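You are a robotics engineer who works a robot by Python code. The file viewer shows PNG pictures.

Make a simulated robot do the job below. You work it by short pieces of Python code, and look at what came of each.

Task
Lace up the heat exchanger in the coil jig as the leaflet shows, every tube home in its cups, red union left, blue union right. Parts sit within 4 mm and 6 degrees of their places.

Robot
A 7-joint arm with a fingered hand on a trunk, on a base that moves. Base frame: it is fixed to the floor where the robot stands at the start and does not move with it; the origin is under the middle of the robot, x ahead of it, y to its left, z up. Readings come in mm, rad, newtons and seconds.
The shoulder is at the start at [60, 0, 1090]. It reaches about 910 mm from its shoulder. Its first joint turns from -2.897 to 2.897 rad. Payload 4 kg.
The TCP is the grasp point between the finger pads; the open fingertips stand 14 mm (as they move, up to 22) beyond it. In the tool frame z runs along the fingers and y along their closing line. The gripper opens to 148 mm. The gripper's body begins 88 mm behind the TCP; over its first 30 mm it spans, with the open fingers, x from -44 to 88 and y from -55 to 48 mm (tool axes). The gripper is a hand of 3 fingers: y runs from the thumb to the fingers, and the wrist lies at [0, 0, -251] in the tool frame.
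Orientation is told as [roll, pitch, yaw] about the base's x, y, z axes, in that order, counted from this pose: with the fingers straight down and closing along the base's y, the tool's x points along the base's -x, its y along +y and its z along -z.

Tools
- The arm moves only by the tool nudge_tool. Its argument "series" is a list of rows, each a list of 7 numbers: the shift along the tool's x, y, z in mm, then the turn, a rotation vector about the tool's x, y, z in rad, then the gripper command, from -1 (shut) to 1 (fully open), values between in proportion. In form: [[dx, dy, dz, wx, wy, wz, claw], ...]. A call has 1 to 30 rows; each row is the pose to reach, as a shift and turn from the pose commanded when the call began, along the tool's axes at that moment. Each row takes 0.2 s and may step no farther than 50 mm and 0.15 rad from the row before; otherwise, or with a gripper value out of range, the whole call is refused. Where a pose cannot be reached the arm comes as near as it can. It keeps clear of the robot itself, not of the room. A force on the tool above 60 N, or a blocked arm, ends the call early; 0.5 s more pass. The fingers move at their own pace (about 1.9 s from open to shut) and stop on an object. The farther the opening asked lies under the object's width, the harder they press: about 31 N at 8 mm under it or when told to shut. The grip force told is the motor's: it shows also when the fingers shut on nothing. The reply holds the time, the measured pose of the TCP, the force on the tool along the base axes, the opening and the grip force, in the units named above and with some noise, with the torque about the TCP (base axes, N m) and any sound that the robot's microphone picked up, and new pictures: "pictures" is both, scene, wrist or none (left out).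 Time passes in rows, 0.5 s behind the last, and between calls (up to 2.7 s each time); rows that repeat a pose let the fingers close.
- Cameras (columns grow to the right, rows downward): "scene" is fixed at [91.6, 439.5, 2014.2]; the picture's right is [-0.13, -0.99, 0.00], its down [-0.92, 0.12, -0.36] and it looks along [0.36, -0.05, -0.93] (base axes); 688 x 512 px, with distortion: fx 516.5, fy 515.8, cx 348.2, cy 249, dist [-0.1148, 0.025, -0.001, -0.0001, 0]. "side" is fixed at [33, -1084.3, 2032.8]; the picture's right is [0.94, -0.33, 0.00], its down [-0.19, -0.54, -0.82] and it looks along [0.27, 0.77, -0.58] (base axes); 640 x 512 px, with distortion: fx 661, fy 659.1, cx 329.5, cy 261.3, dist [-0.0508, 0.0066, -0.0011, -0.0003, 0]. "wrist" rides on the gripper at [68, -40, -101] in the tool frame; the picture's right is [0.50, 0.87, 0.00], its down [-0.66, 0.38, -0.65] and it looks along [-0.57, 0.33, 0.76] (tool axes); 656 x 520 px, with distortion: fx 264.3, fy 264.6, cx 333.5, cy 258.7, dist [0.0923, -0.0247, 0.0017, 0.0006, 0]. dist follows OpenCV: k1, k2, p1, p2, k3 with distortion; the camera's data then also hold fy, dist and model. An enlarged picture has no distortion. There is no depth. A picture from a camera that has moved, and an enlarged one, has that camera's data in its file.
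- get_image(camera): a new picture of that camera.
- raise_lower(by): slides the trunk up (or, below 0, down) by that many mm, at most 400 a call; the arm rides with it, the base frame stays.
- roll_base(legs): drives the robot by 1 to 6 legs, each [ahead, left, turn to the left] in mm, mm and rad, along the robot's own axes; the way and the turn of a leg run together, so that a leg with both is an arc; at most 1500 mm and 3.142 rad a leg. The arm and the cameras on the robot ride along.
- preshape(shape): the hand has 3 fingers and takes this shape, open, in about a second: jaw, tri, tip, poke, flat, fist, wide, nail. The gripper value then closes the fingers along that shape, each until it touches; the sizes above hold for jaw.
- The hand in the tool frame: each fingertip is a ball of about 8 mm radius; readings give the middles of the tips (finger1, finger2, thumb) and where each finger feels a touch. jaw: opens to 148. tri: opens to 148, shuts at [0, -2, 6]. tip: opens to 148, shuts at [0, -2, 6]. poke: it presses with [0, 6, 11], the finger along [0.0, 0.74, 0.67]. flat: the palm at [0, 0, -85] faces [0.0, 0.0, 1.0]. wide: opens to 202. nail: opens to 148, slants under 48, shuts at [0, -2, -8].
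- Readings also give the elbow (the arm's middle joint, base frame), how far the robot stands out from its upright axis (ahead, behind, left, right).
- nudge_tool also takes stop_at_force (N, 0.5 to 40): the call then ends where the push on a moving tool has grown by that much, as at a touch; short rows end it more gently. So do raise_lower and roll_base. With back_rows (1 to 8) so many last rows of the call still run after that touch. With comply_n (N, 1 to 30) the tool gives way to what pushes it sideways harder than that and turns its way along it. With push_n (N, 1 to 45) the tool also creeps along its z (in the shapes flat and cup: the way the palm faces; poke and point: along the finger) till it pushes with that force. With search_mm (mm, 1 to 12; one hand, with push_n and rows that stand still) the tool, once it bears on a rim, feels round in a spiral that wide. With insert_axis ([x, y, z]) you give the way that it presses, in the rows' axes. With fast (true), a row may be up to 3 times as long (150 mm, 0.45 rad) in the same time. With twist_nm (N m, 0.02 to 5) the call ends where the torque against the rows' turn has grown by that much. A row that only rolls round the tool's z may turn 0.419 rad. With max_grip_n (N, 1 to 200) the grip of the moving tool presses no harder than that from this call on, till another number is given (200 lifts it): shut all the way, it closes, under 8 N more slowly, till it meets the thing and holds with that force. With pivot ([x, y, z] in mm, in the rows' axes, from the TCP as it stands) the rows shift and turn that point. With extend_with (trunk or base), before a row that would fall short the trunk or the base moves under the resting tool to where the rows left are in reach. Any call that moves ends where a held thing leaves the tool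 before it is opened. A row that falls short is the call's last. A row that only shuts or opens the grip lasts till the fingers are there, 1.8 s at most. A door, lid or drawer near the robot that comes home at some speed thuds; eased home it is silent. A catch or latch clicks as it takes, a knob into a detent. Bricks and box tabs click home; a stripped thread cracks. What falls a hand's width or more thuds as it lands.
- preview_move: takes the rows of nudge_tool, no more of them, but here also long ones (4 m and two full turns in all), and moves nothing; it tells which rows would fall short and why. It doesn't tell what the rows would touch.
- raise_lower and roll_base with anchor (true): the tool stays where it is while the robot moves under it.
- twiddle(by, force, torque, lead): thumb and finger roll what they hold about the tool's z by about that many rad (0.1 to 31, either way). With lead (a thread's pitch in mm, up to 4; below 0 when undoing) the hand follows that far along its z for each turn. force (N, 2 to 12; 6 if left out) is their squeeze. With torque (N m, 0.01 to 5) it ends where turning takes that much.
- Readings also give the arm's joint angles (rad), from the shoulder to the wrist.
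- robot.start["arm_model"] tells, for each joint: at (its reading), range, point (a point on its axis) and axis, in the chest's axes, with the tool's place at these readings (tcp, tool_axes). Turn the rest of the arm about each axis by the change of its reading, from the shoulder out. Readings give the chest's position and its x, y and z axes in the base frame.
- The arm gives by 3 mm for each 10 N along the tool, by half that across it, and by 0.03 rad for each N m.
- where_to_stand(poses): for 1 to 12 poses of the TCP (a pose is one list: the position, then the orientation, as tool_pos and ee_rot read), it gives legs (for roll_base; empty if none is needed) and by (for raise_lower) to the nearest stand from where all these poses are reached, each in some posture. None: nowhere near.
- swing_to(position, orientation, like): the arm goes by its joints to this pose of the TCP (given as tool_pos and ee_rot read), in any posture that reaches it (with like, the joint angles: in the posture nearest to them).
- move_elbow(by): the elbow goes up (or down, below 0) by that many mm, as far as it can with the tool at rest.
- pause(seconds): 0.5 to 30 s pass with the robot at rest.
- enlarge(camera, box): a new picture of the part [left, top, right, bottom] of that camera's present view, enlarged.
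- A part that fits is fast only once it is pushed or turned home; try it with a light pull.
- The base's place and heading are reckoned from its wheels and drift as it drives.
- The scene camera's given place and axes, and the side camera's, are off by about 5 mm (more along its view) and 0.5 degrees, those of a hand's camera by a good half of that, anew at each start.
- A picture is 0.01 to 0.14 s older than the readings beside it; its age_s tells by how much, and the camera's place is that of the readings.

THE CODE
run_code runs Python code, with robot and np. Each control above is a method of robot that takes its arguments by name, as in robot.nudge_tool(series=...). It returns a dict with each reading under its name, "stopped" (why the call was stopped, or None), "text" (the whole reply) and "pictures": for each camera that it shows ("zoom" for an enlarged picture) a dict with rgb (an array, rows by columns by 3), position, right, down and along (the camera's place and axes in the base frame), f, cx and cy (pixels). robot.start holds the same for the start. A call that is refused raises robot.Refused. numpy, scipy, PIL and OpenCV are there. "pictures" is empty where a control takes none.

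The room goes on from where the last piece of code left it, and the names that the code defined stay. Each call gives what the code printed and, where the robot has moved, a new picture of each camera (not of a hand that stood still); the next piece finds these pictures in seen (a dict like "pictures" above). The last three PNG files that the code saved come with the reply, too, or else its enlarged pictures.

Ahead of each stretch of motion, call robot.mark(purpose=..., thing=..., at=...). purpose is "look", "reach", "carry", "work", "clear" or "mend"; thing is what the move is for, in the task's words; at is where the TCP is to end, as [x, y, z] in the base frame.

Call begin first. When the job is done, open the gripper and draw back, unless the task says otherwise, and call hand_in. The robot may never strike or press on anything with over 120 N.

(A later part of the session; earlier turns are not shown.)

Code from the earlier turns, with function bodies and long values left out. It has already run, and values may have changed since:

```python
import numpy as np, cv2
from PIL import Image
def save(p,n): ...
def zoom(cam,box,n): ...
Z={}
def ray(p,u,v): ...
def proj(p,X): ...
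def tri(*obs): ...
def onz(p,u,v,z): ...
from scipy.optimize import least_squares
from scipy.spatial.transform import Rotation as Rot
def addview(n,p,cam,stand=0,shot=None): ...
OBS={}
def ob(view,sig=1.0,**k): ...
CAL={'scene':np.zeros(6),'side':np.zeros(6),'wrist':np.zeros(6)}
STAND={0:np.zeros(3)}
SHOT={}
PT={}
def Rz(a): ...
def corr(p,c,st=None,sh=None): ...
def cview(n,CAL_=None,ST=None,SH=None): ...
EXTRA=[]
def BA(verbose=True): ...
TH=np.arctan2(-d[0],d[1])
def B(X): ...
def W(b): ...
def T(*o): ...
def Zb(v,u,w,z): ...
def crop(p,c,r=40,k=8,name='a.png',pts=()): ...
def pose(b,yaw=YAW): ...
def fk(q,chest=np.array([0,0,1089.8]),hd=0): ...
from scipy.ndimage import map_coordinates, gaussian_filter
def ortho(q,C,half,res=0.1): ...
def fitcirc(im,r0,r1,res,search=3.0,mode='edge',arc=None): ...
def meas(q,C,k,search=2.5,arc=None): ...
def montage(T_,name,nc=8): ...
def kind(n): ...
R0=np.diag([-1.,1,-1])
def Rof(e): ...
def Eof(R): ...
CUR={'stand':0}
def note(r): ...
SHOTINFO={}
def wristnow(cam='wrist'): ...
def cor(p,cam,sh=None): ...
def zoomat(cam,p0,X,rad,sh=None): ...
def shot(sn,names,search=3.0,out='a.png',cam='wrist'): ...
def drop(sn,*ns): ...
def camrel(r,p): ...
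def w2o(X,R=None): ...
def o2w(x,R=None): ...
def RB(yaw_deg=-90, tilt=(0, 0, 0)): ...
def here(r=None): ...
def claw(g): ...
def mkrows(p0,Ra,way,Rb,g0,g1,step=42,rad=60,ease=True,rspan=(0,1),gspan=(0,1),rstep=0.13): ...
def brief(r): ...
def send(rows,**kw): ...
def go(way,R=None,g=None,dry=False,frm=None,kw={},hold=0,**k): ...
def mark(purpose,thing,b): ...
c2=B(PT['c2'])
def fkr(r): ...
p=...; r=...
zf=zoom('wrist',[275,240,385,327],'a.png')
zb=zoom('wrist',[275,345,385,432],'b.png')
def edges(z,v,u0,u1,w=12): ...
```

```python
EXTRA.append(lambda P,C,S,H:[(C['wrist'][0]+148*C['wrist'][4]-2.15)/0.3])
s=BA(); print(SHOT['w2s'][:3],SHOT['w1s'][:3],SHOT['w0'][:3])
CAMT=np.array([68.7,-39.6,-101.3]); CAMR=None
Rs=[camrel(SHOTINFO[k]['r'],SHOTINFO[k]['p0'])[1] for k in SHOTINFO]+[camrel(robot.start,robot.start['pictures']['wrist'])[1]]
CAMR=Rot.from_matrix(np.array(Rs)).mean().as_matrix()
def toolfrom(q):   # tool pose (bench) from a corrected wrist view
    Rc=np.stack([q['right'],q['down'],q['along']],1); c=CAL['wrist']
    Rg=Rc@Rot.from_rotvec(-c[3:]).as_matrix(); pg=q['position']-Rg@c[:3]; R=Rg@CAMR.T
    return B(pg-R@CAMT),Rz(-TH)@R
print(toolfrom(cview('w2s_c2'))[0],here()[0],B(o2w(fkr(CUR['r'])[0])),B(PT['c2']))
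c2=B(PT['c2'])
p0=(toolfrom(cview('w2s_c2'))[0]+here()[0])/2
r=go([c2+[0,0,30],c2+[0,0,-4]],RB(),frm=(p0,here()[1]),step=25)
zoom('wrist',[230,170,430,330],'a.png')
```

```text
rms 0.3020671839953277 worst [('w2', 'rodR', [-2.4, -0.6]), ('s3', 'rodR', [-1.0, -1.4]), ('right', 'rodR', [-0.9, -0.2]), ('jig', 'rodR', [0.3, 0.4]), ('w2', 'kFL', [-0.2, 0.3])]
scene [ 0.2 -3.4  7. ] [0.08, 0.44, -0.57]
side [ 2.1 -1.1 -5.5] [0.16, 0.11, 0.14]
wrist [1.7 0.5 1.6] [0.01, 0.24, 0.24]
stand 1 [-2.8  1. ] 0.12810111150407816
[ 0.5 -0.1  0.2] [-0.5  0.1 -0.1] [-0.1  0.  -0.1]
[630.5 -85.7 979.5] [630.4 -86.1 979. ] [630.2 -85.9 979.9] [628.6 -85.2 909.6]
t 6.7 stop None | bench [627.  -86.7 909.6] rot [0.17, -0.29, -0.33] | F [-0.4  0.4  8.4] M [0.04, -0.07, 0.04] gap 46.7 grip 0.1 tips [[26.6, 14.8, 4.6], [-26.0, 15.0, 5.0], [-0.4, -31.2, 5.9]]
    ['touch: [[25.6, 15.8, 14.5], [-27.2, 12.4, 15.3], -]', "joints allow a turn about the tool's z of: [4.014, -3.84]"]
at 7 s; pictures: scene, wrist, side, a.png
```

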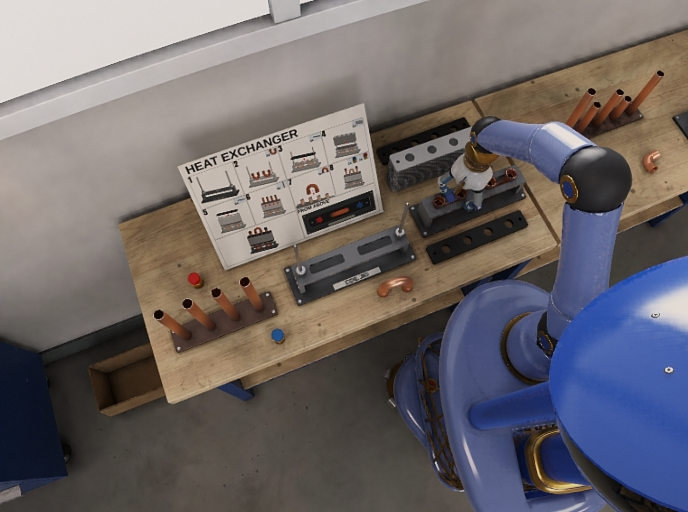

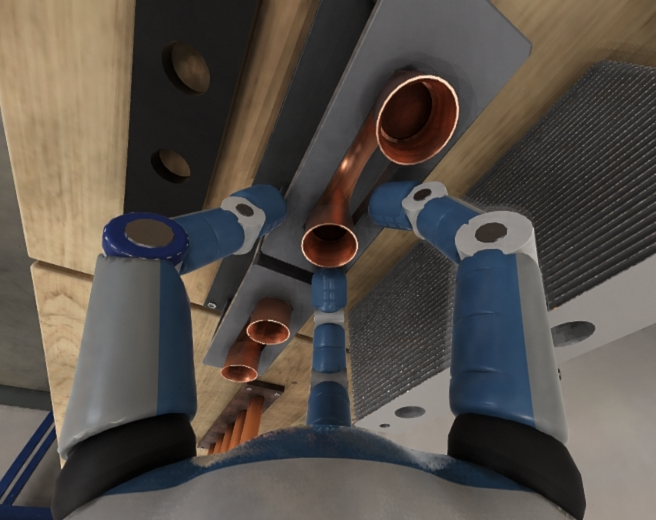

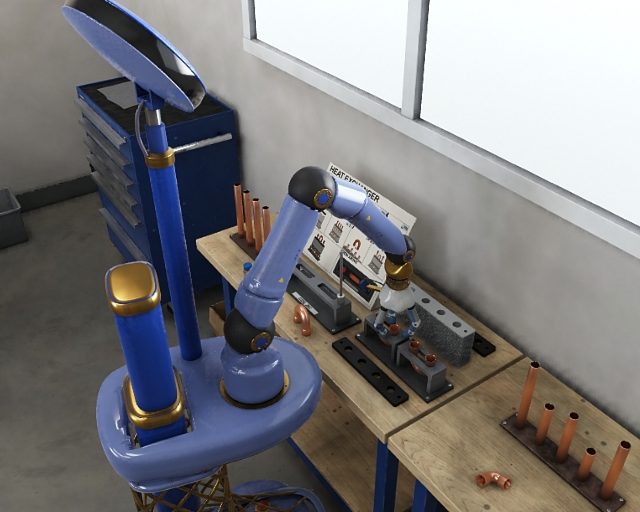

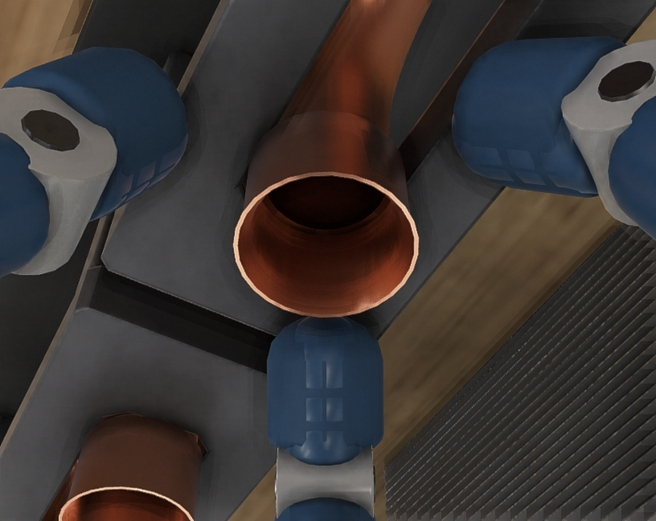

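```python
shot('w3s',['c1','c2','c3','c4','kFR','f4','fsR'],search=3)
s=BA(); print(SHOT['w3s'][:3])
print(toolfrom(cview('w3s_c2'))[0],here()[0],B(o2w(fkr(CUR['r'])[0])),B(PT['c2']),B(PT['c1']))
zz=zoom('wrist',[230,170,430,330],'b.png'); addview('w3z',zz,'wrist',1,'w3s')
for z in (888,890,892,894): print(z,[Zb('w3z',u,v,z) for u,v in [(102,262),(108,272),(88,307)]], [Zb('right',u,v,z) for u,v in [(370,183),(366,190),(386,177)]])
print(CUR['r']['text'])
```

```text
c1:[-0.1 -0.8] c2:[-0.1 -0.7] c3:[-0.1 -0.4] c4:[-0.1 -0. ] kFR:[ 0.  -0.2] f4:[-0.9  0.2] fsR:[-0.9  0.5]
rms 0.3031469493845133 worst [('w2', 'rodR', [-2.4, -0.6]), ('s3', 'rodR', [-1.0, -1.3]), ('right', 'rodR', [-0.9, -0.2]), ('w3s_c2', 'c2', [0.2, -0.6]), ('jig', 'rodR', [0.3, 0.4])]
scene [ 0.5 -3.1  6.8] [0.08, 0.43, -0.57]
side [ 1.8 -1.  -5.8] [0.16, 0.11, 0.14]
wrist [1.7 0.2 1.2] [-0.02, 0.24, 0.24]
stand 1 [-2.9  1.1] 0.11588303175954566
[-0.1  0.4  0.1]
[628.4 -85.6 907.9] [626.9 -86.6 909.6] [627.8 -85.2 908.2] [628.3 -85.3 909.6] [628.3 -25.3 909.6]
888 [array([ 603.2, -122.3,  888. ]), array([ 604.9, -124. ,  888. ]), array([ 604.6, -133.9,  888. ])] [array([ 605.9, -121. ,  888. ]), array([ 603. , -117.1,  888. ]), array([ 605.8, -130.6,  888. ])]
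890 [array([ 602.9, -120.5,  890. ]), array([ 604.6, -122.2,  890. ]), array([ 604.3, -131.9,  890. ])] [array([ 605.2, -120.1,  890. ]), array([ 602.3, -116.1,  890. ]), array([ 605.1, -129.6,  890. ])]
892 [array([ 602.7, -118.8,  892. ]), array([ 604.4, -120.4,  892. ]), array([ 604.1, -130. ,  892. ])] [array([ 604.5, -119.1,  892. ]), array([ 601.6, -115.2,  892. ]), array([ 604.4, -128.7,  892. ])]
894 [array([ 602.5, -117. ,  894. ]), array([ 604.2, -118.6,  894. ]), array([ 603.9, -128. ,  894. ])] [array([ 603.8, -118.2,  894. ]), array([ 600.9, -114.3,  894. ]), array([ 603.7, -127.8,  894. ])]
t: 6.7
tool_pos: [630.6, 79.3, 909.6]
ee_rot: [0.005, 0.003, -1.312]
wrist_force: [-0.5, 0.3, 8.4]
moment: [0.06, -0.06, 0.04]
finger_gap: 46.7
grip_force: 0.1
shape: jaw
fingertips: [[26.6, 14.8, 4.6], [-26.0, 15.0, 5.0], [-0.4, -31.2, 5.9]]
touch: [[25.6, 15.8, 14.5], [-27.2, 12.4, 15.3], -]
joint angles: [-0.251, 0.408, -0.056, 2.042, 0.038, 0.689, -0.093]
elbow: [398.4, 38.6, 1384.7]
joints allow a turn about the tool's z of: [4.014, -3.84]
trunk travel left (down, up): [-525.0, 65.0]
robot x, y, heading: [174.4, 0.5, -0.001]
stands out: [510.0, 307.0, 342.0, 262.0]
chest position: [177.0, 0.2, 1089.6]
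chest axes: [[1.0, -0.002, 0.0003], [0.002, 1.0, -0.0001], [-0.0003, 0.0001, 1.0]]
at 7 s; pictures: a.png, b.png
```

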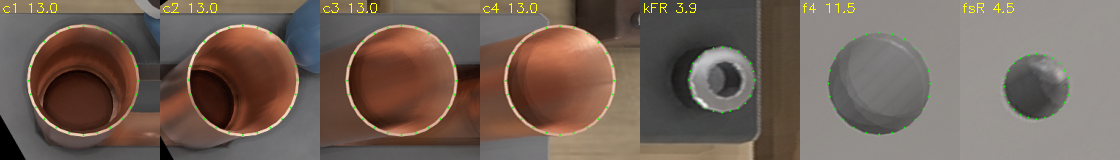

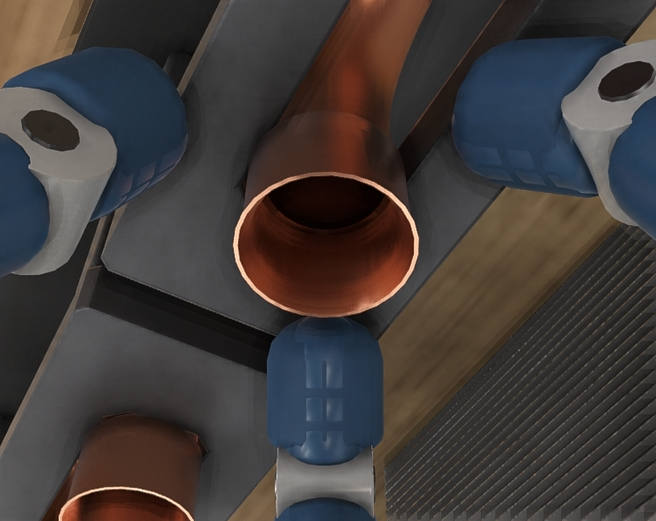

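```python
def fuse(r=None,p=None):
    r=r or CUR['r']; p=p or wristnow()
    Rc=np.stack([p['right'],p['down'],p['along']],1); R1=Rot.from_matrix(Rc@CAMR.T); x2,R2=fkr(r); R3=Rof(r['ee_rot'])
    R=Rot.concatenate([R1,Rot.from_matrix(R2),Rot.from_matrix(R3)]).mean(weights=[.45,.3,.25]).as_matrix()
    x1=p['position']-R1.as_matrix()@CAMT
    x=.45*x1+.4*x2+.15*np.array(r['tool_pos'])
    X,R=o2w(x,R); return B(X),Rz(-TH)@R
r=send([[0,0,-2.2,0,0,0,claw(44)],[0,0,-2.2,0,0,0,-1],[0,0,-2.2,0,0,0,-1]],max_grip_n=20); CUR['g']=0
print(fuse()[0])
zoom('wrist',[230,170,430,330],'b.png')
shot('w4s',['c1','c2','c3','c4','kFR','f4','fsR'],search=3)
```

```text
t 7.7 stop None | bench [626.9 -86.7 909.7] rot [-0.06, -0.06, -0.17] | F [ 1.6 -0.1  0.1] M [-0.02, -0.06, 0.03] gap 34.9 grip 14.0 tips [[16.3, 9.9, 3.0], [-15.0, 8.9, 2.9], [-1.0, -20.4, 2.8]]
    ['mean force: [1.34, 0.09, -0.33]', 'touch: [[13.7, 6.8, 3.2], [-11.4, 6.6, 2.5], [1.4, -14.2, 2.7]]', "joints allow a turn about the tool's z of: [4.014, -3.84]"]
[627.1 -86.  908.6]
c1:[-1.2 -0.4] c2:[-1.9 -1. ] c3:[-0.8 -1. ] c4:[-0.7 -1.4] kFR:[-0.8 -1. ] f4:[ 0.6 -1.4] fsR:[ 0.7 -1.7]
at 8 s; pictures: scene, wrist, side, b.png, a.png
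```

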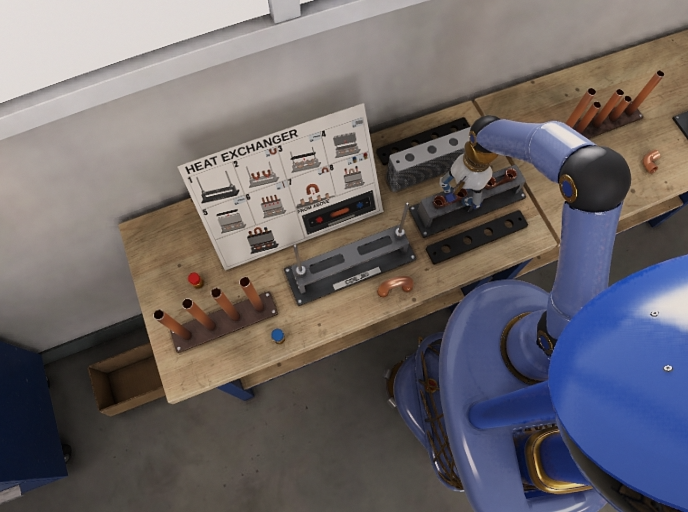

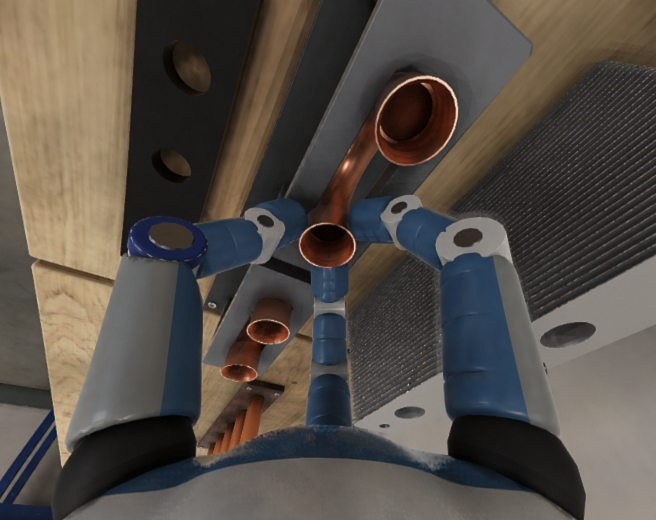

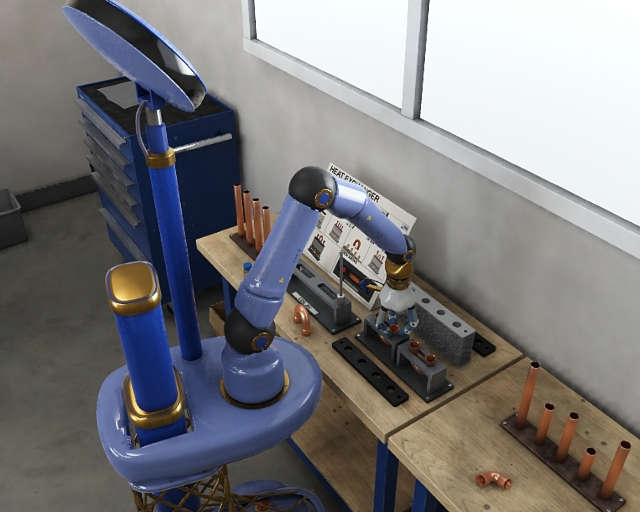

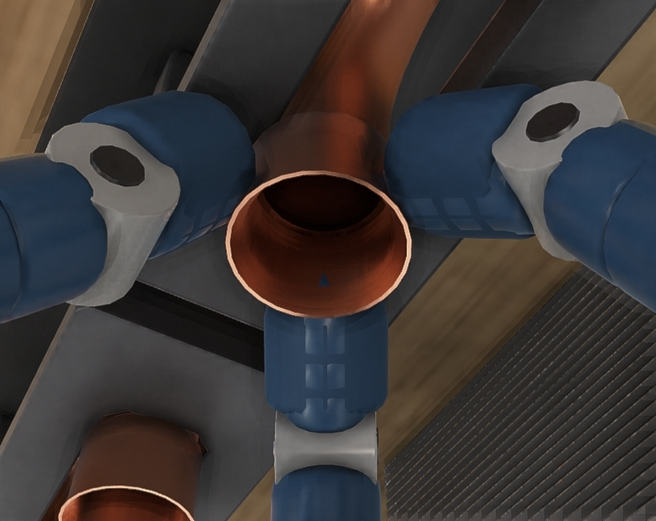

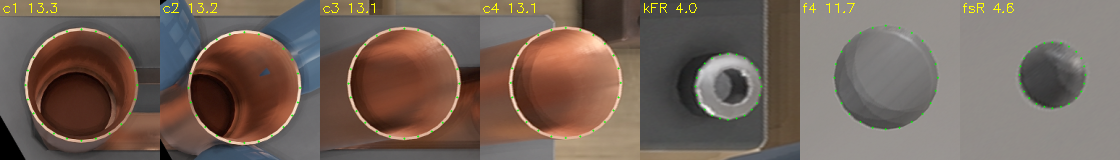

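```python
w4=[(k,OBS.pop(k)) for k in [('w4s_c1','c1'),('w4s_c2','c2')]]
def nomcam(p,r):   # picture with the pose taken from the tool pose (odometry frame) r=(x,R)
    x,R=r; Rc=R@CAMR; q=dict(p); q.update(position=x+R@CAMT,right=Rc[:,0],down=Rc[:,1],along=Rc[:,2]); return q
def incam(p):  # picture expressed in the tool frame, rotated so that it reads like the bench with the hand at RB(), TCP at 0
    return corr(nomcam(p,(np.zeros(3),Rz(TH)@RB())),CAL['wrist'])
def circ3d(q,C,k,r,search=3.0,arc=None):
    C=np.array(C,float); k=(r-0.9,r+0.9)+k[2:]
    for i in range(3):
        X,rr,e,vis=meas(q,C,k,search if i==0 else 0.5,arc); C=q['position']+(X-q['position'])*r/rr; k=(r-.25,r+.25)+k[2:]
    return C,e,vis
def inhand(guesses,k,r,out='a.png',search=3.0):
    p0=wristnow(); q0=incam(p0); res=[]; tiles=[]
    for g in guesses:
        X=W(g); P=X+(r+search+5)*np.array([[1,0,0],[-1,0,0],[0,1,0],[0,-1,0],[.7,.7,0],[.7,-.7,0],[-.7,.7,0],[-.7,-.7,0]]); uv=proj(q0,P)
        z=robot.enlarge(camera='wrist',box=[int(max(0,uv[:,0].min()-8)),int(max(0,uv[:,1].min()-8)),int(min(656,uv[:,0].max()+8)),int(min(520,uv[:,1].max()+8))])['pictures']['zoom']
        C,e,vis=circ3d(incam(z),X,k,r,search); res.append(B(C)); tiles.append(vis)
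    if out: montage(tiles,out)
    return res
print('in hand before',np.round(inhand([[0,0,2],[0,60,2]],kind('c1'),13.0),2).tolist())
mark('carry','U bend',[588.5,250,909])
r=send([[0,0,-d,0,0,0,-1] for d in (3,9,20,36,56,75)])
print(fuse()[0])
print('in hand after',np.round(inhand([[0,0,2],[0,60,2]],kind('c1'),13.0),2).tolist())
Z['sd']=zoom('side',[345,265,445,355],'c.png')
```

```text
in hand before [[-1.48, 0.53, 2.89], [-0.95, 60.06, 2.8]]
t 9.4 stop None | bench [630.6 -84.6 984.8] rot [-0.06, -0.06, -0.17] | F [ 0.2 -0.6 -1.3] M [-0.01, 0.0, -0.02] gap 33.9 grip 20.2 tips [[16.0, 9.0, 2.9], [-14.2, 8.8, 1.8], [-0.8, -19.5, 3.5]]
    ['touch: [[12.6, 5.1, 3.1], [-10.5, 4.9, 2.8], [0.6, -14.6, 2.4]]', "joints allow a turn about the tool's z of: [4.014, -3.142]"]
[630.3 -85.6 984.9]
in hand after [[-3.27, 2.43, 4.16], [-1.27, 60.78, -0.65]]
at 9 s; pictures: scene, wrist, side, a.png, c.png
```

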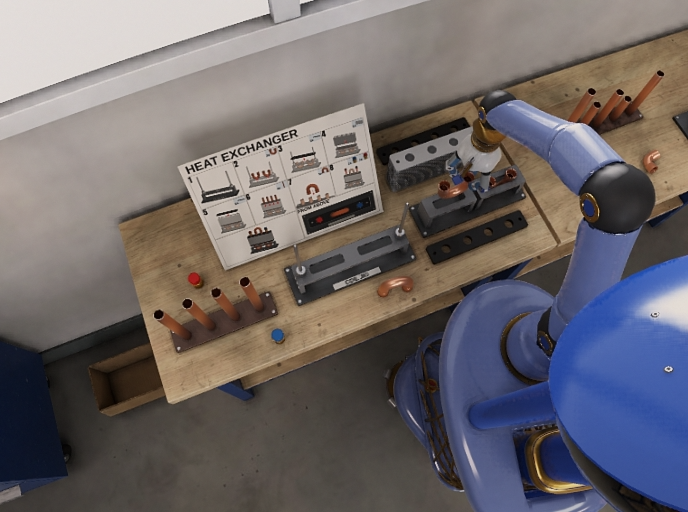

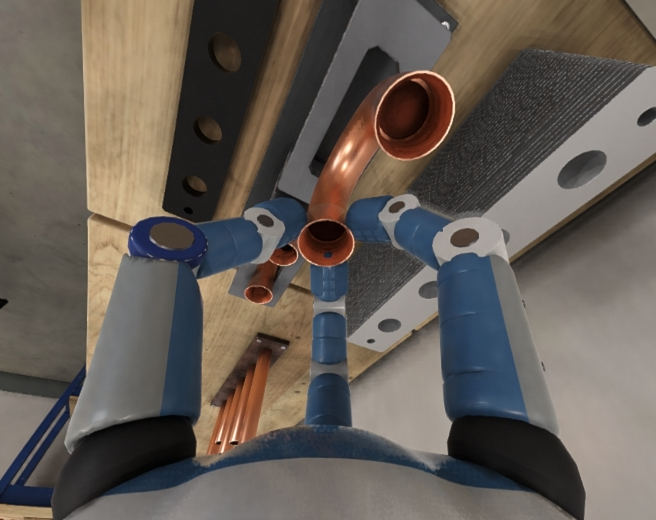

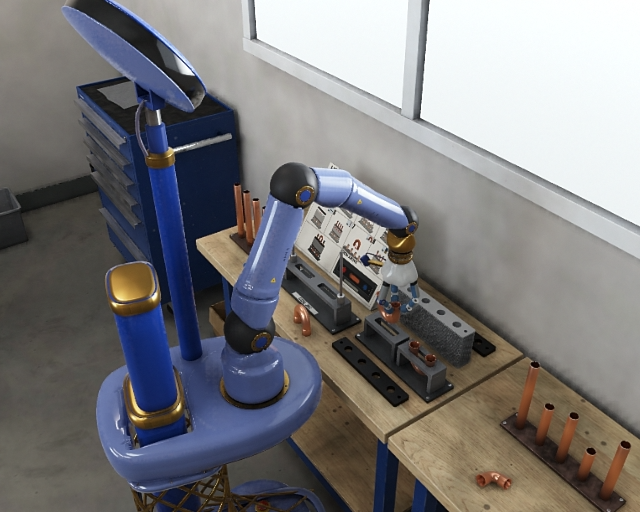

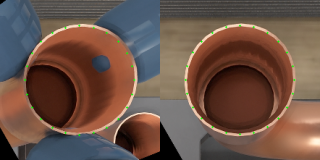

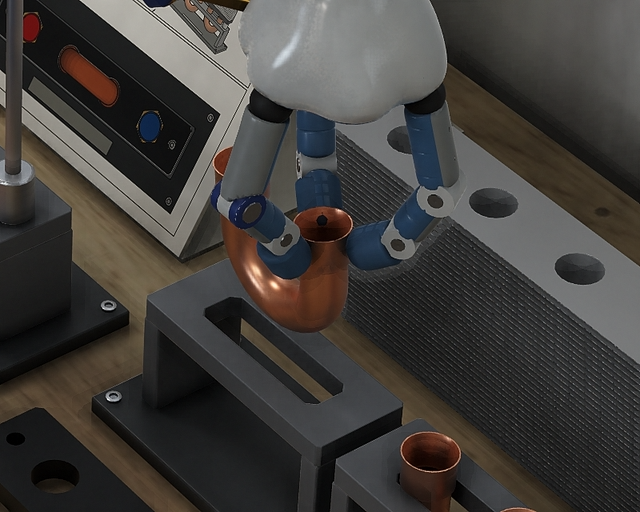

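```python
def respmap(q,mode,sc):
    g=gaussian_filter(np.sqrt(q['rgb'].astype(float)+4),(max(.7,.1*sc),max(.7,.1*sc),0))
    if mode=='ridge': gg=g.sum(2); return gg-gaussian_filter(gg,0.6*sc)
    return np.gradient(g,axis=(0,1))
def fitrigid(items,R,t,ws=(2.0,1.0,.5,.35),prior=None,out=None,free=6):
    """items: (view q, model points Nx3, tangents Nx3, mode); pose in bench frame"""
    R=np.array(R,float);t=np.array(t,float);R_0,t_0=R.copy(),t.copy();Q=Rz(TH);maps={}
    for w in ws:
        data=[]
        for q,M,Tn,mode in items:
            X=(M@R.T+t)@Q.T; uv=proj(q,X); tn=proj(q,X+0.1*Tn@R.T@Q.T)-uv; tn/=np.linalg.norm(tn,axis=1)[:,None]; nn=np.stack([tn[:,1],-tn[:,0]],1)
            sc=q['f']/np.linalg.norm(X.mean(0)-q['position']); key=(id(q['rgb']),mode)
            if key not in maps: maps[key]=respmap(q,mode,sc)
            dr=np.linspace(-w,w,61)*sc; px=uv[:,0]+dr[:,None]*nn[:,0]; py=uv[:,1]+dr[:,None]*nn[:,1]
            if mode=='ridge': e=np.maximum(map_coordinates(maps[key],[py,px],order=1),0)
            else:
                gy,gx=maps[key]; e=np.sqrt(sum((map_coordinates(gx[...,k],[py,px],order=1)*nn[:,0]+map_coordinates(gy[...,k],[py,px],order=1)*nn[:,1])**2 for k in range(3)))
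            k=e.argmax(0); m=e.max(0); H_,W_=q['rgb'].shape[:2]
            wt=np.minimum(1,m/(np.median(m)+1e-9))*((k>0)&(k<60))*(uv[:,0]>3)&1 if False else np.minimum(1,m/(np.median(m)+1e-9))*((k>0)&(k<60)&(uv[:,0]>3)&(uv[:,1]>3)&(uv[:,0]<W_-4)&(uv[:,1]<H_-4))
            data.append((q,M,uv+dr[k][:,None]*nn,nn,wt,sc))
        def res(x):
            R1=Rot.from_rotvec(x[3:]).as_matrix()@R;t1=t+x[:3]
            r=[wt*((proj(q,(M@R1.T+t1)@Q.T)-o)*nn).sum(1)/sc/0.1 for q,M,o,nn,wt,sc in data]
            if prior is not None: r.append(np.r_[t1-t_0,Rot.from_matrix(R1@R_0.T).as_rotvec()]/prior)
            return np.concatenate(r)
        s=least_squares(res,np.zeros(6),loss='cauchy',f_scale=max(1,w*3),x_scale=[1,1,1,.02,.02,.02]); R=Rot.from_rotvec(s.x[3:]).as_matrix()@R; t=t+s.x[:3]
    if out:
        ims={}
        for q,M,Tn,mode in items:
            im=ims.setdefault(id(q['rgb']),np.ascontiguousarray((255*(q['rgb']/255.)**.75).astype(np.uint8)))
            for u,v in proj(q,(M@R.T+t)@Q.T)[::2]: cv2.circle(im,(int(round(u)),int(round(v))),1,(0,255,0),-1)
        L=[cv2.resize(i,(int(i.shape[1]*480/i.shape[0]),480),interpolation=cv2.INTER_AREA) for i in ims.values()]
        Image.fromarray(np.hstack(L)).save(out)
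    print('fit t',np.round(t,2).tolist(),'rot deg',np.round(np.degrees(Rot.from_matrix(R).as_rotvec()),2).tolist(),'med',round(float(np.median(np.abs(s.fun)))*.1,3))
    return R,t
def circle(c,r,n=72,arc=(0,360)):
    a=np.radians(np.linspace(arc[0],arc[1],n,endpoint=False)); return np.array(c)+r*np.stack([np.cos(a),np.sin(a),0*a],1),np.stack([-np.sin(a),np.cos(a),0*a],1)
def line(a,b,n=30):
    a,b=np.array(a,float),np.array(b,float); return a+np.linspace(0,1,n)[:,None]*(b-a),np.tile((b-a)/np.linalg.norm(b-a),(n,1))
def zoomon(cam,q0,P,m=8):
    uv=np.atleast_2d(proj(q0,np.array(P)@Rz(TH).T)); H_,W_=q0['rgb'].shape[:2]
    lo,hi=uv.min(0)-m,uv.max(0)+m; c=(lo+hi)/2; h=np.maximum((hi-lo)/2,[W_/12,H_/12]); h=np.minimum(h,[W_/2,H_/2]); c=np.clip(c,h,[W_,H_]-h)
    return robot.enlarge(camera=cam,box=[int(c[0]-h[0]),int(c[1]-h[1]),int(c[0]+h[0]),int(c[1]+h[1])])['pictures']['zoom']
def bendinhand(R,t,side=60,out='a.png',ws=(2.0,1.0,.5,.35)):
    q0=incam(wristnow()); items=[]
    for c in ([0,0,0],[0,side,0]):
        M,Tn=circle(c,13.0); items.append((incam(zoomon('wrist',q0,M@R.T+t,14)),M,Tn,'ridge'))
    return fitrigid(items,R,t,out=out,ws=ws)
Rh,th=bendinhand(Rot.from_rotvec([-.06,0,-.03]).as_matrix(),np.array([-2.5,1.5,3.5]))
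print(th+Rh@[0,60,0])
```

```text
fit t [-2.36, 0.88, 1.99] rot deg [-4.01, -2.61, -1.49] med 0.044
[-0.7 60.7 -2.2]
at 9 s; pictures: a.png
```

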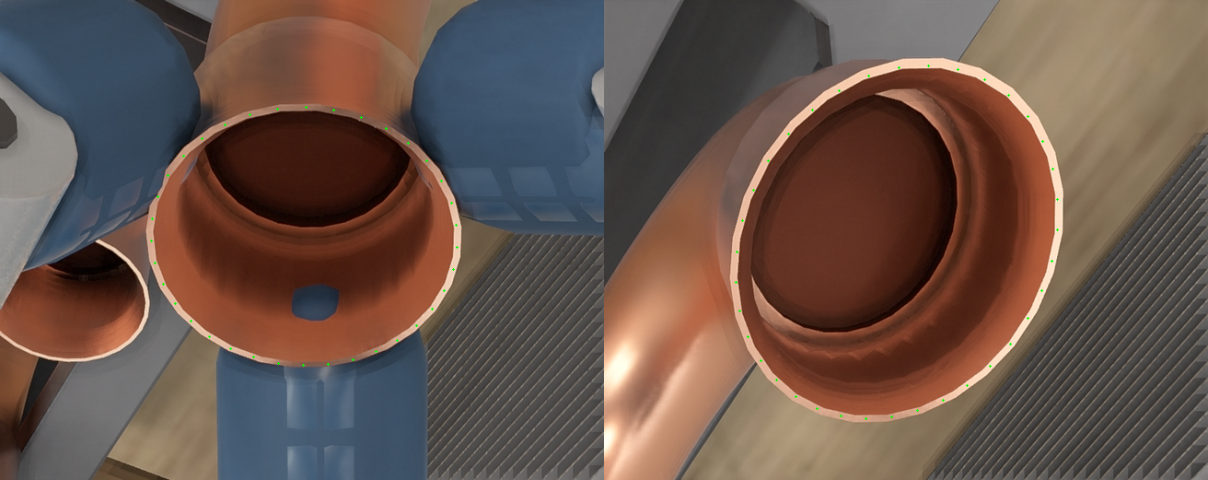

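```python
def jig():
    J=np.mean([B(PT[n]) for n in ('jFL','jFR','jBL','jBR')],0); d=B(PT['jFL'])+B(PT['jBL'])-B(PT['jFR'])-B(PT['jBR'])
    return J,np.arctan2(-d[0],d[1])
J,jy=jig(); print(J,np.degrees(jy),B(PT['rodL']),B(PT['rodR']))
def toolfor(Ro,to,Rh,th):   # tool pose (bench) that puts the held thing at Ro,to
    D=Ro@Rh.T; return np.array(to)-D@th, D@RB()
pt,Rt=toolfor(Rz(jy),[J[0],J[1]+30,985],Rh,th); print(pt)
p0,Ra=fuse()
way=[[620,-80,1170],[pt[0],pt[1],1170],pt]
rows=go(way,Rt,0,frm=(p0,Ra),dry=True,rad=85)
P=np.array([p0+Ra@r_[:3] for r_ in rows]); print(P)
```

```text
[588.4 219.9 829.2] -0.0573723780816954 [ 589.3  341.8 1062.5] [ 589.1   97.9 1062.5]
[590.7 249.2 982.9]
18 every row is in reach
fingertips at the last pose, as now bent (base frame): [[509.0, 411.0, 980.0], [517.0, 382.0, 979.0], [486.0, 387.0, 979.0]]
[[ 629.4  -85.1 1001. ]
 [ 627.6  -84.2 1033.2]
 [ 625.4  -82.9 1073.4]
 [ 622.9  -78.8 1113.3]
 [ 619.4  -60.  1148.1]
 [ 615.3  -25.1 1166.8]
 [ 611.6   14.8 1170. ]
 [ 608.    54.9 1170. ]
 [ 604.4   95.1 1170. ]
 [ 600.8  135.2 1170. ]
 [ 597.3  175.4 1169.6]
 [ 593.9  213.8 1159.3]
 [ 591.5  240.6 1130.3]
 [ 590.7  249.  1091.2]
 [ 590.7  249.2 1050.9]
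 [ 590.7  249.2 1015.6]
 [ 590.7  249.2  992.9]
 [ 590.7  249.2  982.9]]
at 9 s; pictures: scene, wrist, side
```

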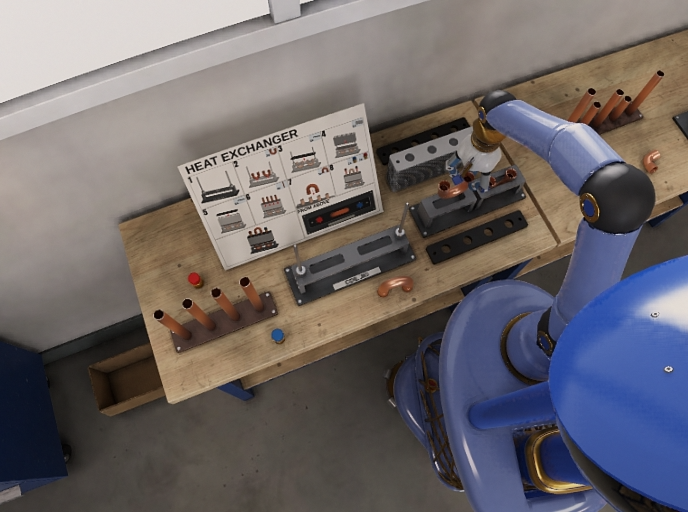

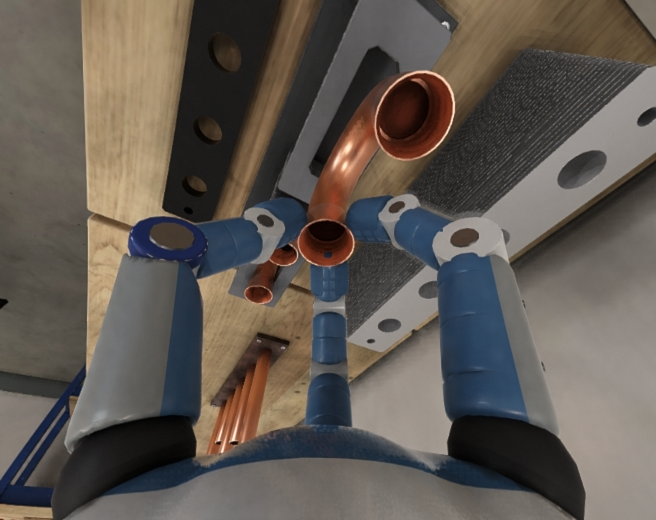

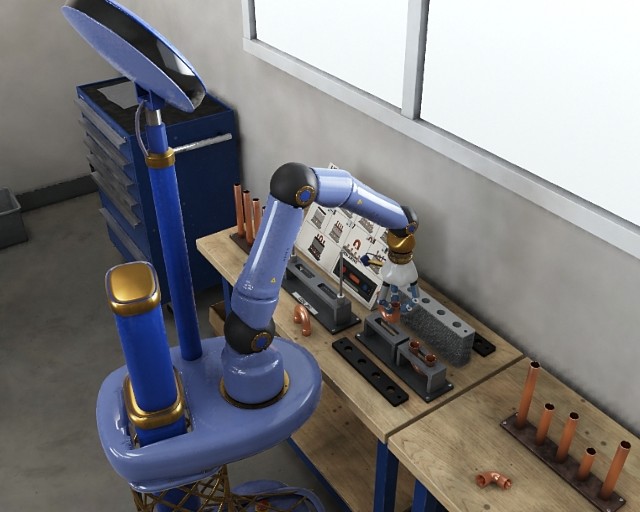

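```python
r=go(way,Rt,0,frm=(p0,Ra),rad=85,kw=dict(max_grip_n=26))
print(fuse()[0],pt)
Rh,th=bendinhand(Rh,th,out='b.png')
shot('w5s',['jFR','jBR','kFL','kBL','p1sL','p1sR','fsL','f1','f2','f3','f4','c3','c4'],search=3)
Z['sd']=zoom('side',[255,215,360,320],'c.png')
```

```text
t 13.4 stop None | bench [587.5 248.7 981.9] rot [3.75, 2.69, 1.63] | F [-0.1 -0.2 -0.3] M [-0.02, -0.0, 0.0] gap 33.8 grip 25.9 tips [[16.0, 9.0, 2.9], [-13.5, 9.1, 1.8], [0.3, -20.2, 3.4]]
    ['touch: [[12.6, 5.4, 3.3], [-10.8, 4.8, 1.6], [1.1, -14.9, 2.4]]', "joints allow a turn about the tool's z of: [3.142, -4.538]"]
[588.6 248.  981.8] [590.7 249.2 982.9]
fit t [-2.7, 1.35, 2.26] rot deg [-4.1, -2.41, -1.94] med 0.047
jFR:[2.7 0.7] jBR:[ 3.1 -1.2] kFL:[-3.4 -2.5] kBL:[0.4 0.6] p1sL:[0.7 0.3] p1sR:[3.  2.5] fsL:[0.1 1.8] f1:[3.  2.9] f2:[-1.1  1.9] f3:[-1.3  2.8] f4:[ 1.1 -2.7] c3:[0.9 1.7] c4:[-1.9  3.2]
at 13 s; pictures: scene, wrist, side, b.png, a.png, c.png
```

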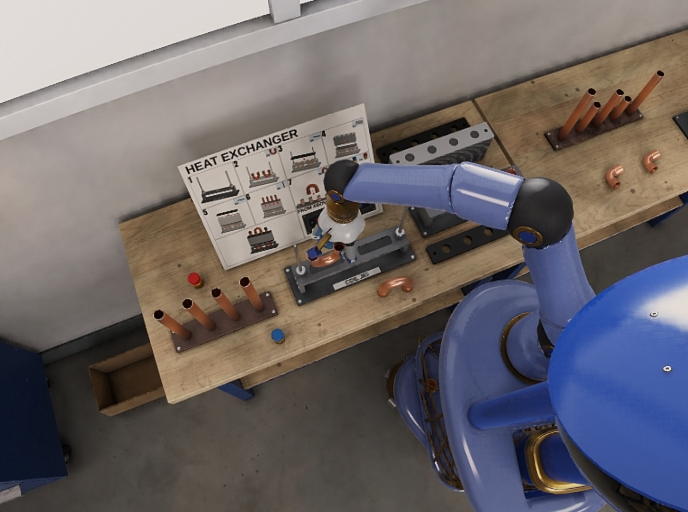

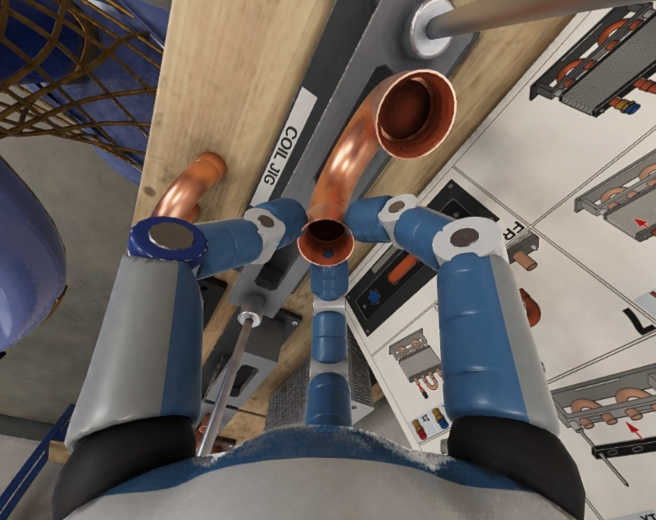

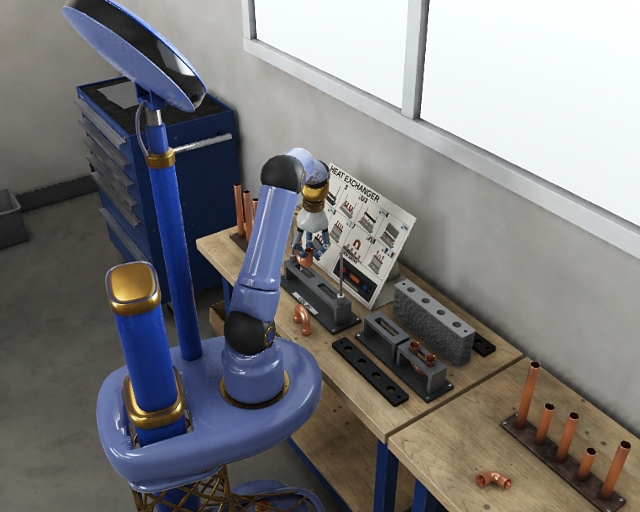

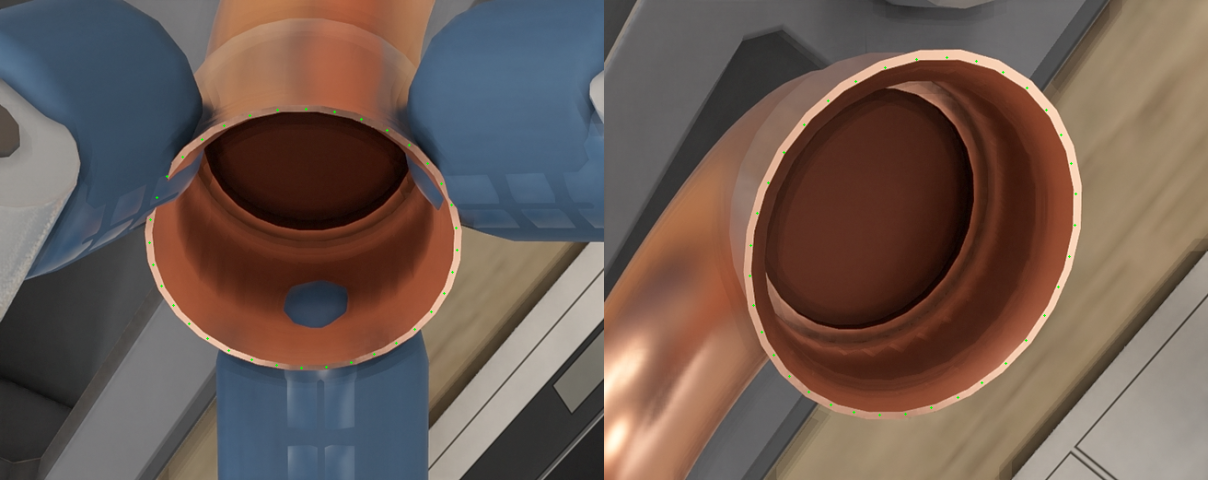

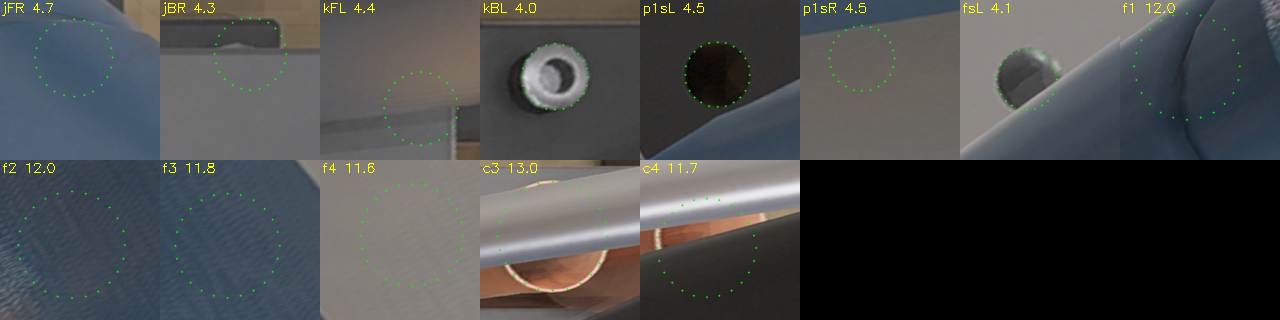

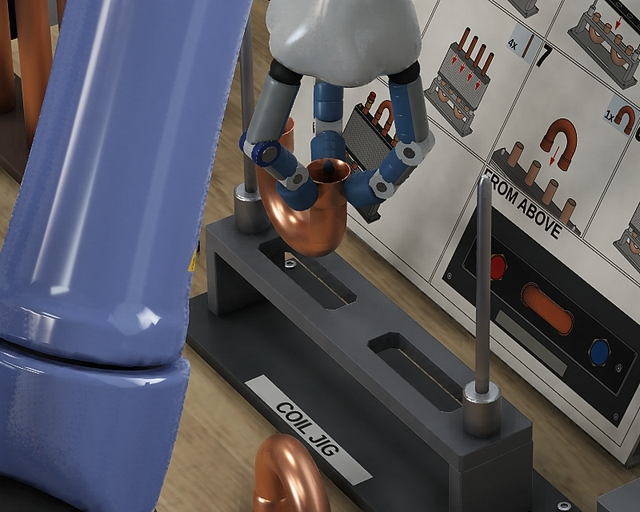

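```python
drop('w5s','jFR','jBR','kFL','p1sR','fsL','f1','f2','f3','f4','c3','c4')
def cyl(q,R,t,c,z0,z1,r,n=30):
    cam=R.T@(B(q['position'])-t); d=cam[:2]-np.array(c[:2]); D=np.linalg.norm(d); a0=np.arctan2(d[1],d[0]); da=np.arccos(r/D); out=[]
    for a in (a0+da,a0-da):
        x,y=c[0]+r*np.cos(a),c[1]+r*np.sin(a); out.append(line([x,y,z0],[x,y,z1],n))
    return out
def cat(L): return np.vstack([l[0] for l in L]),np.vstack([l[1] for l in L])
# rods and collars in the fixed cameras first
J,jy=jig(); Rj=Rz(jy); tj=np.array([J[0],J[1],916.]); items=[]
for v,sides in (('jig',(1,-1)),('s3',(1,-1)),('w2',(-1,))):
    q=cview(v)
    for sd in sides:
        M,Tn=cat(cyl(q,Rj,tj,[0,122*sd],12,135,3.9)+cyl(q,Rj,tj,[0,122*sd],-20,-3,11,12)+[circle([0,122*sd,0],10.5,36)]); items.append((q,M,Tn,'edge'))
RJ,tJ=fitrigid(items,Rj,tj,ws=(1.5,1.0,.7),out='a.png')
def toworld(Rh,th,pt,Rt):
    D=Rt@RB().T; return D@Rh,pt+D@th
def tohand(Ro,to,pt,Rt):
    D=Rt@RB().T; return D.T@Ro,D.T@(to-pt)
pt,Rt=fuse(); Rg,tg=tohand(RJ,tJ,pt,Rt); print(tg,np.degrees(Rot.from_matrix(Rg).as_rotvec()))
q0=incam(wristnow()); items=[]
qL=incam(zoomon('wrist',q0,np.array([[0,122,-25],[15,135,0],[-15,135,0],[0,122,90]])@Rg.T+tg,12)); qR=incam(zoomon('wrist',q0,np.array([[0,-122,-25],[15,-122,0],[-15,-122,0],[0,-122,110]])@Rg.T+tg,12))
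for q,sd,zz in ((qL,1,85),(qR,-1,105)):
    M,Tn=cat(cyl(q,Rg,tg,[0,122*sd],12,zz,3.9)+cyl(q,Rg,tg,[0,122*sd],-20,-3,11,12)+[circle([0,122*sd,0],10.5,36)]); items.append((q,M,Tn,'edge'))
Rg2,tg2=fitrigid(items,Rg,tg,ws=(2,1.5,1.0,.7),out='b.png',prior=[2,2,2,.005,.005,.005])
```

```text
fit t [588.44, 219.9, 916.15] rot deg [-0.0, 0.19, -0.06] med 0.066
[  2.  -32.4 -63.6] [-3.8 -2.5 -1.7]
fit t [2.25, -32.4, -62.73] rot deg [-3.75, -2.49, -1.7] med 0.061
at 13 s; pictures: a.png, b.png
```

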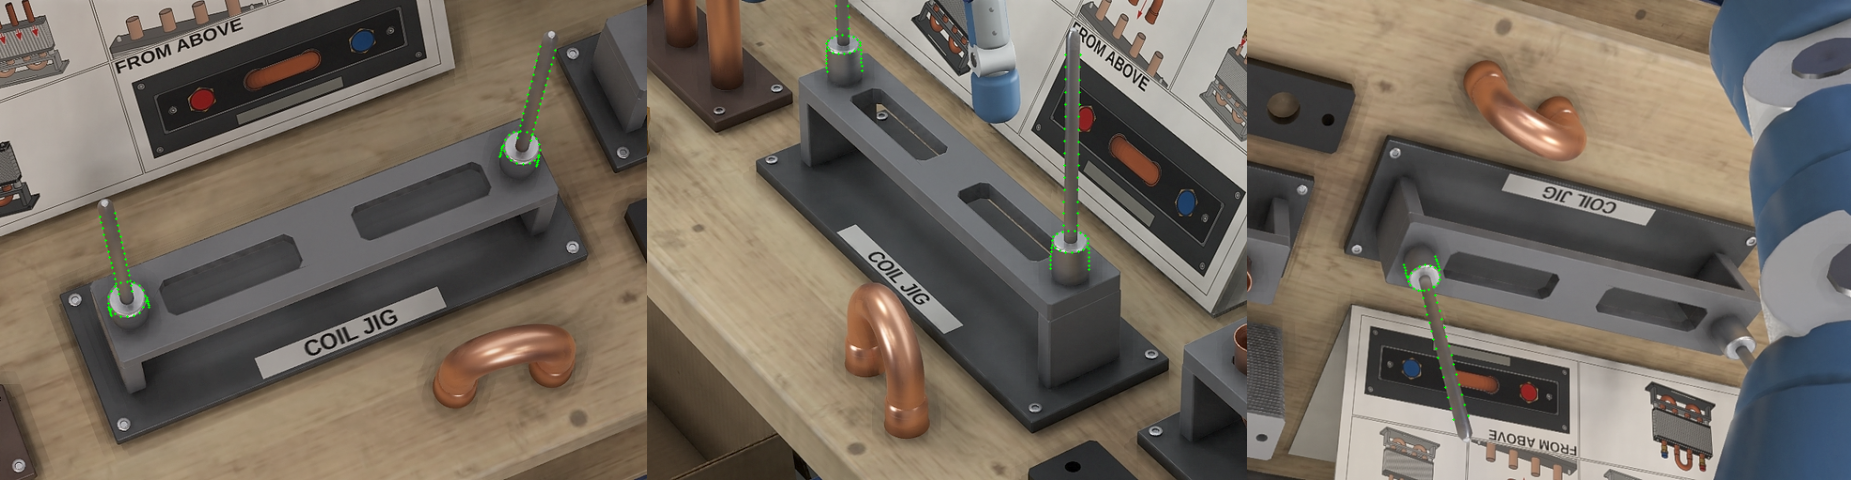

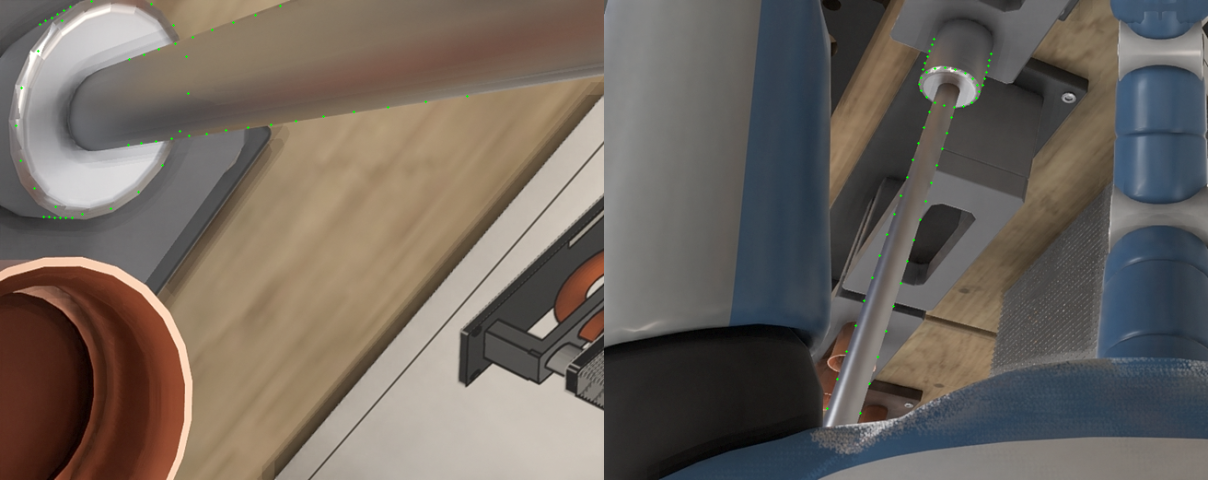

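```python
RJ=Rz(np.radians(-0.06)); tJ=np.array([588.44,219.9,916.15])
def toolfromjig(Rg,tg):
    D=RJ@Rg.T; return tJ-D@tg, D@RB()
p0,Ra=toolfromjig(Rg2,tg2); print(p0)
pt,Rt=toolfor(RJ,tJ+RJ@[0,30,-7],Rh,th); print(pt)
r=go([[pt[0],pt[1],p0[2]-12],pt],Rt,0,frm=(p0,Ra),rad=5,step=12,ease=False,rspan=(0,.2),kw=dict(stop_at_force=7))
print(fuse()[0])
Rh2,th2=bendinhand(Rh,th,out='b.png'); print(toworld(Rh2,th2,*fuse())[1],np.degrees(Rot.from_matrix(toworld(Rh2,th2,*fuse())[0]).as_rotvec()))
Z['sd']=zoom('side',[255,215,360,320],'c.png')
```

```text
[588.1 248.1 980.9]
[591.1 248.8 906.7]
t 17.3 stop stopped in row 7: the force on the tool changed by as much as was asked; the commanded pose now lies on the row's line, as far along as the tool got | bench [590.3 247.7 910.5] rot [4.44, 2.47, 1.64] | F [-0.6 -4.5  1.8] M [0.04, -0.02, 0.04] gap 33.9 grip 25.7 tips [[14.6, 9.4, 2.1], [-13.1, 8.3, 2.3], [0.3, -20.2, 3.4]]
    ['touch: [[13.2, 5.0, 1.6], [-11.2, 4.1, 3.0], [1.2, -15.9, 3.2]]', "joints allow a turn about the tool's z of: [3.142, -4.363]", "stopped in row 7: the force on the tool changed by as much as was asked; the commanded pose now lies on the row's line, as far along as the tool got"]
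[591.5 247.4 909.4]
fit t [-3.5, 0.55, 3.11] rot deg [-0.41, -5.53, -1.61] med 0.035
[588.2 247.6 912.7] [ 4.  -3.1 -0.1]
at 17 s; pictures: scene, wrist, side, b.png, c.png
```

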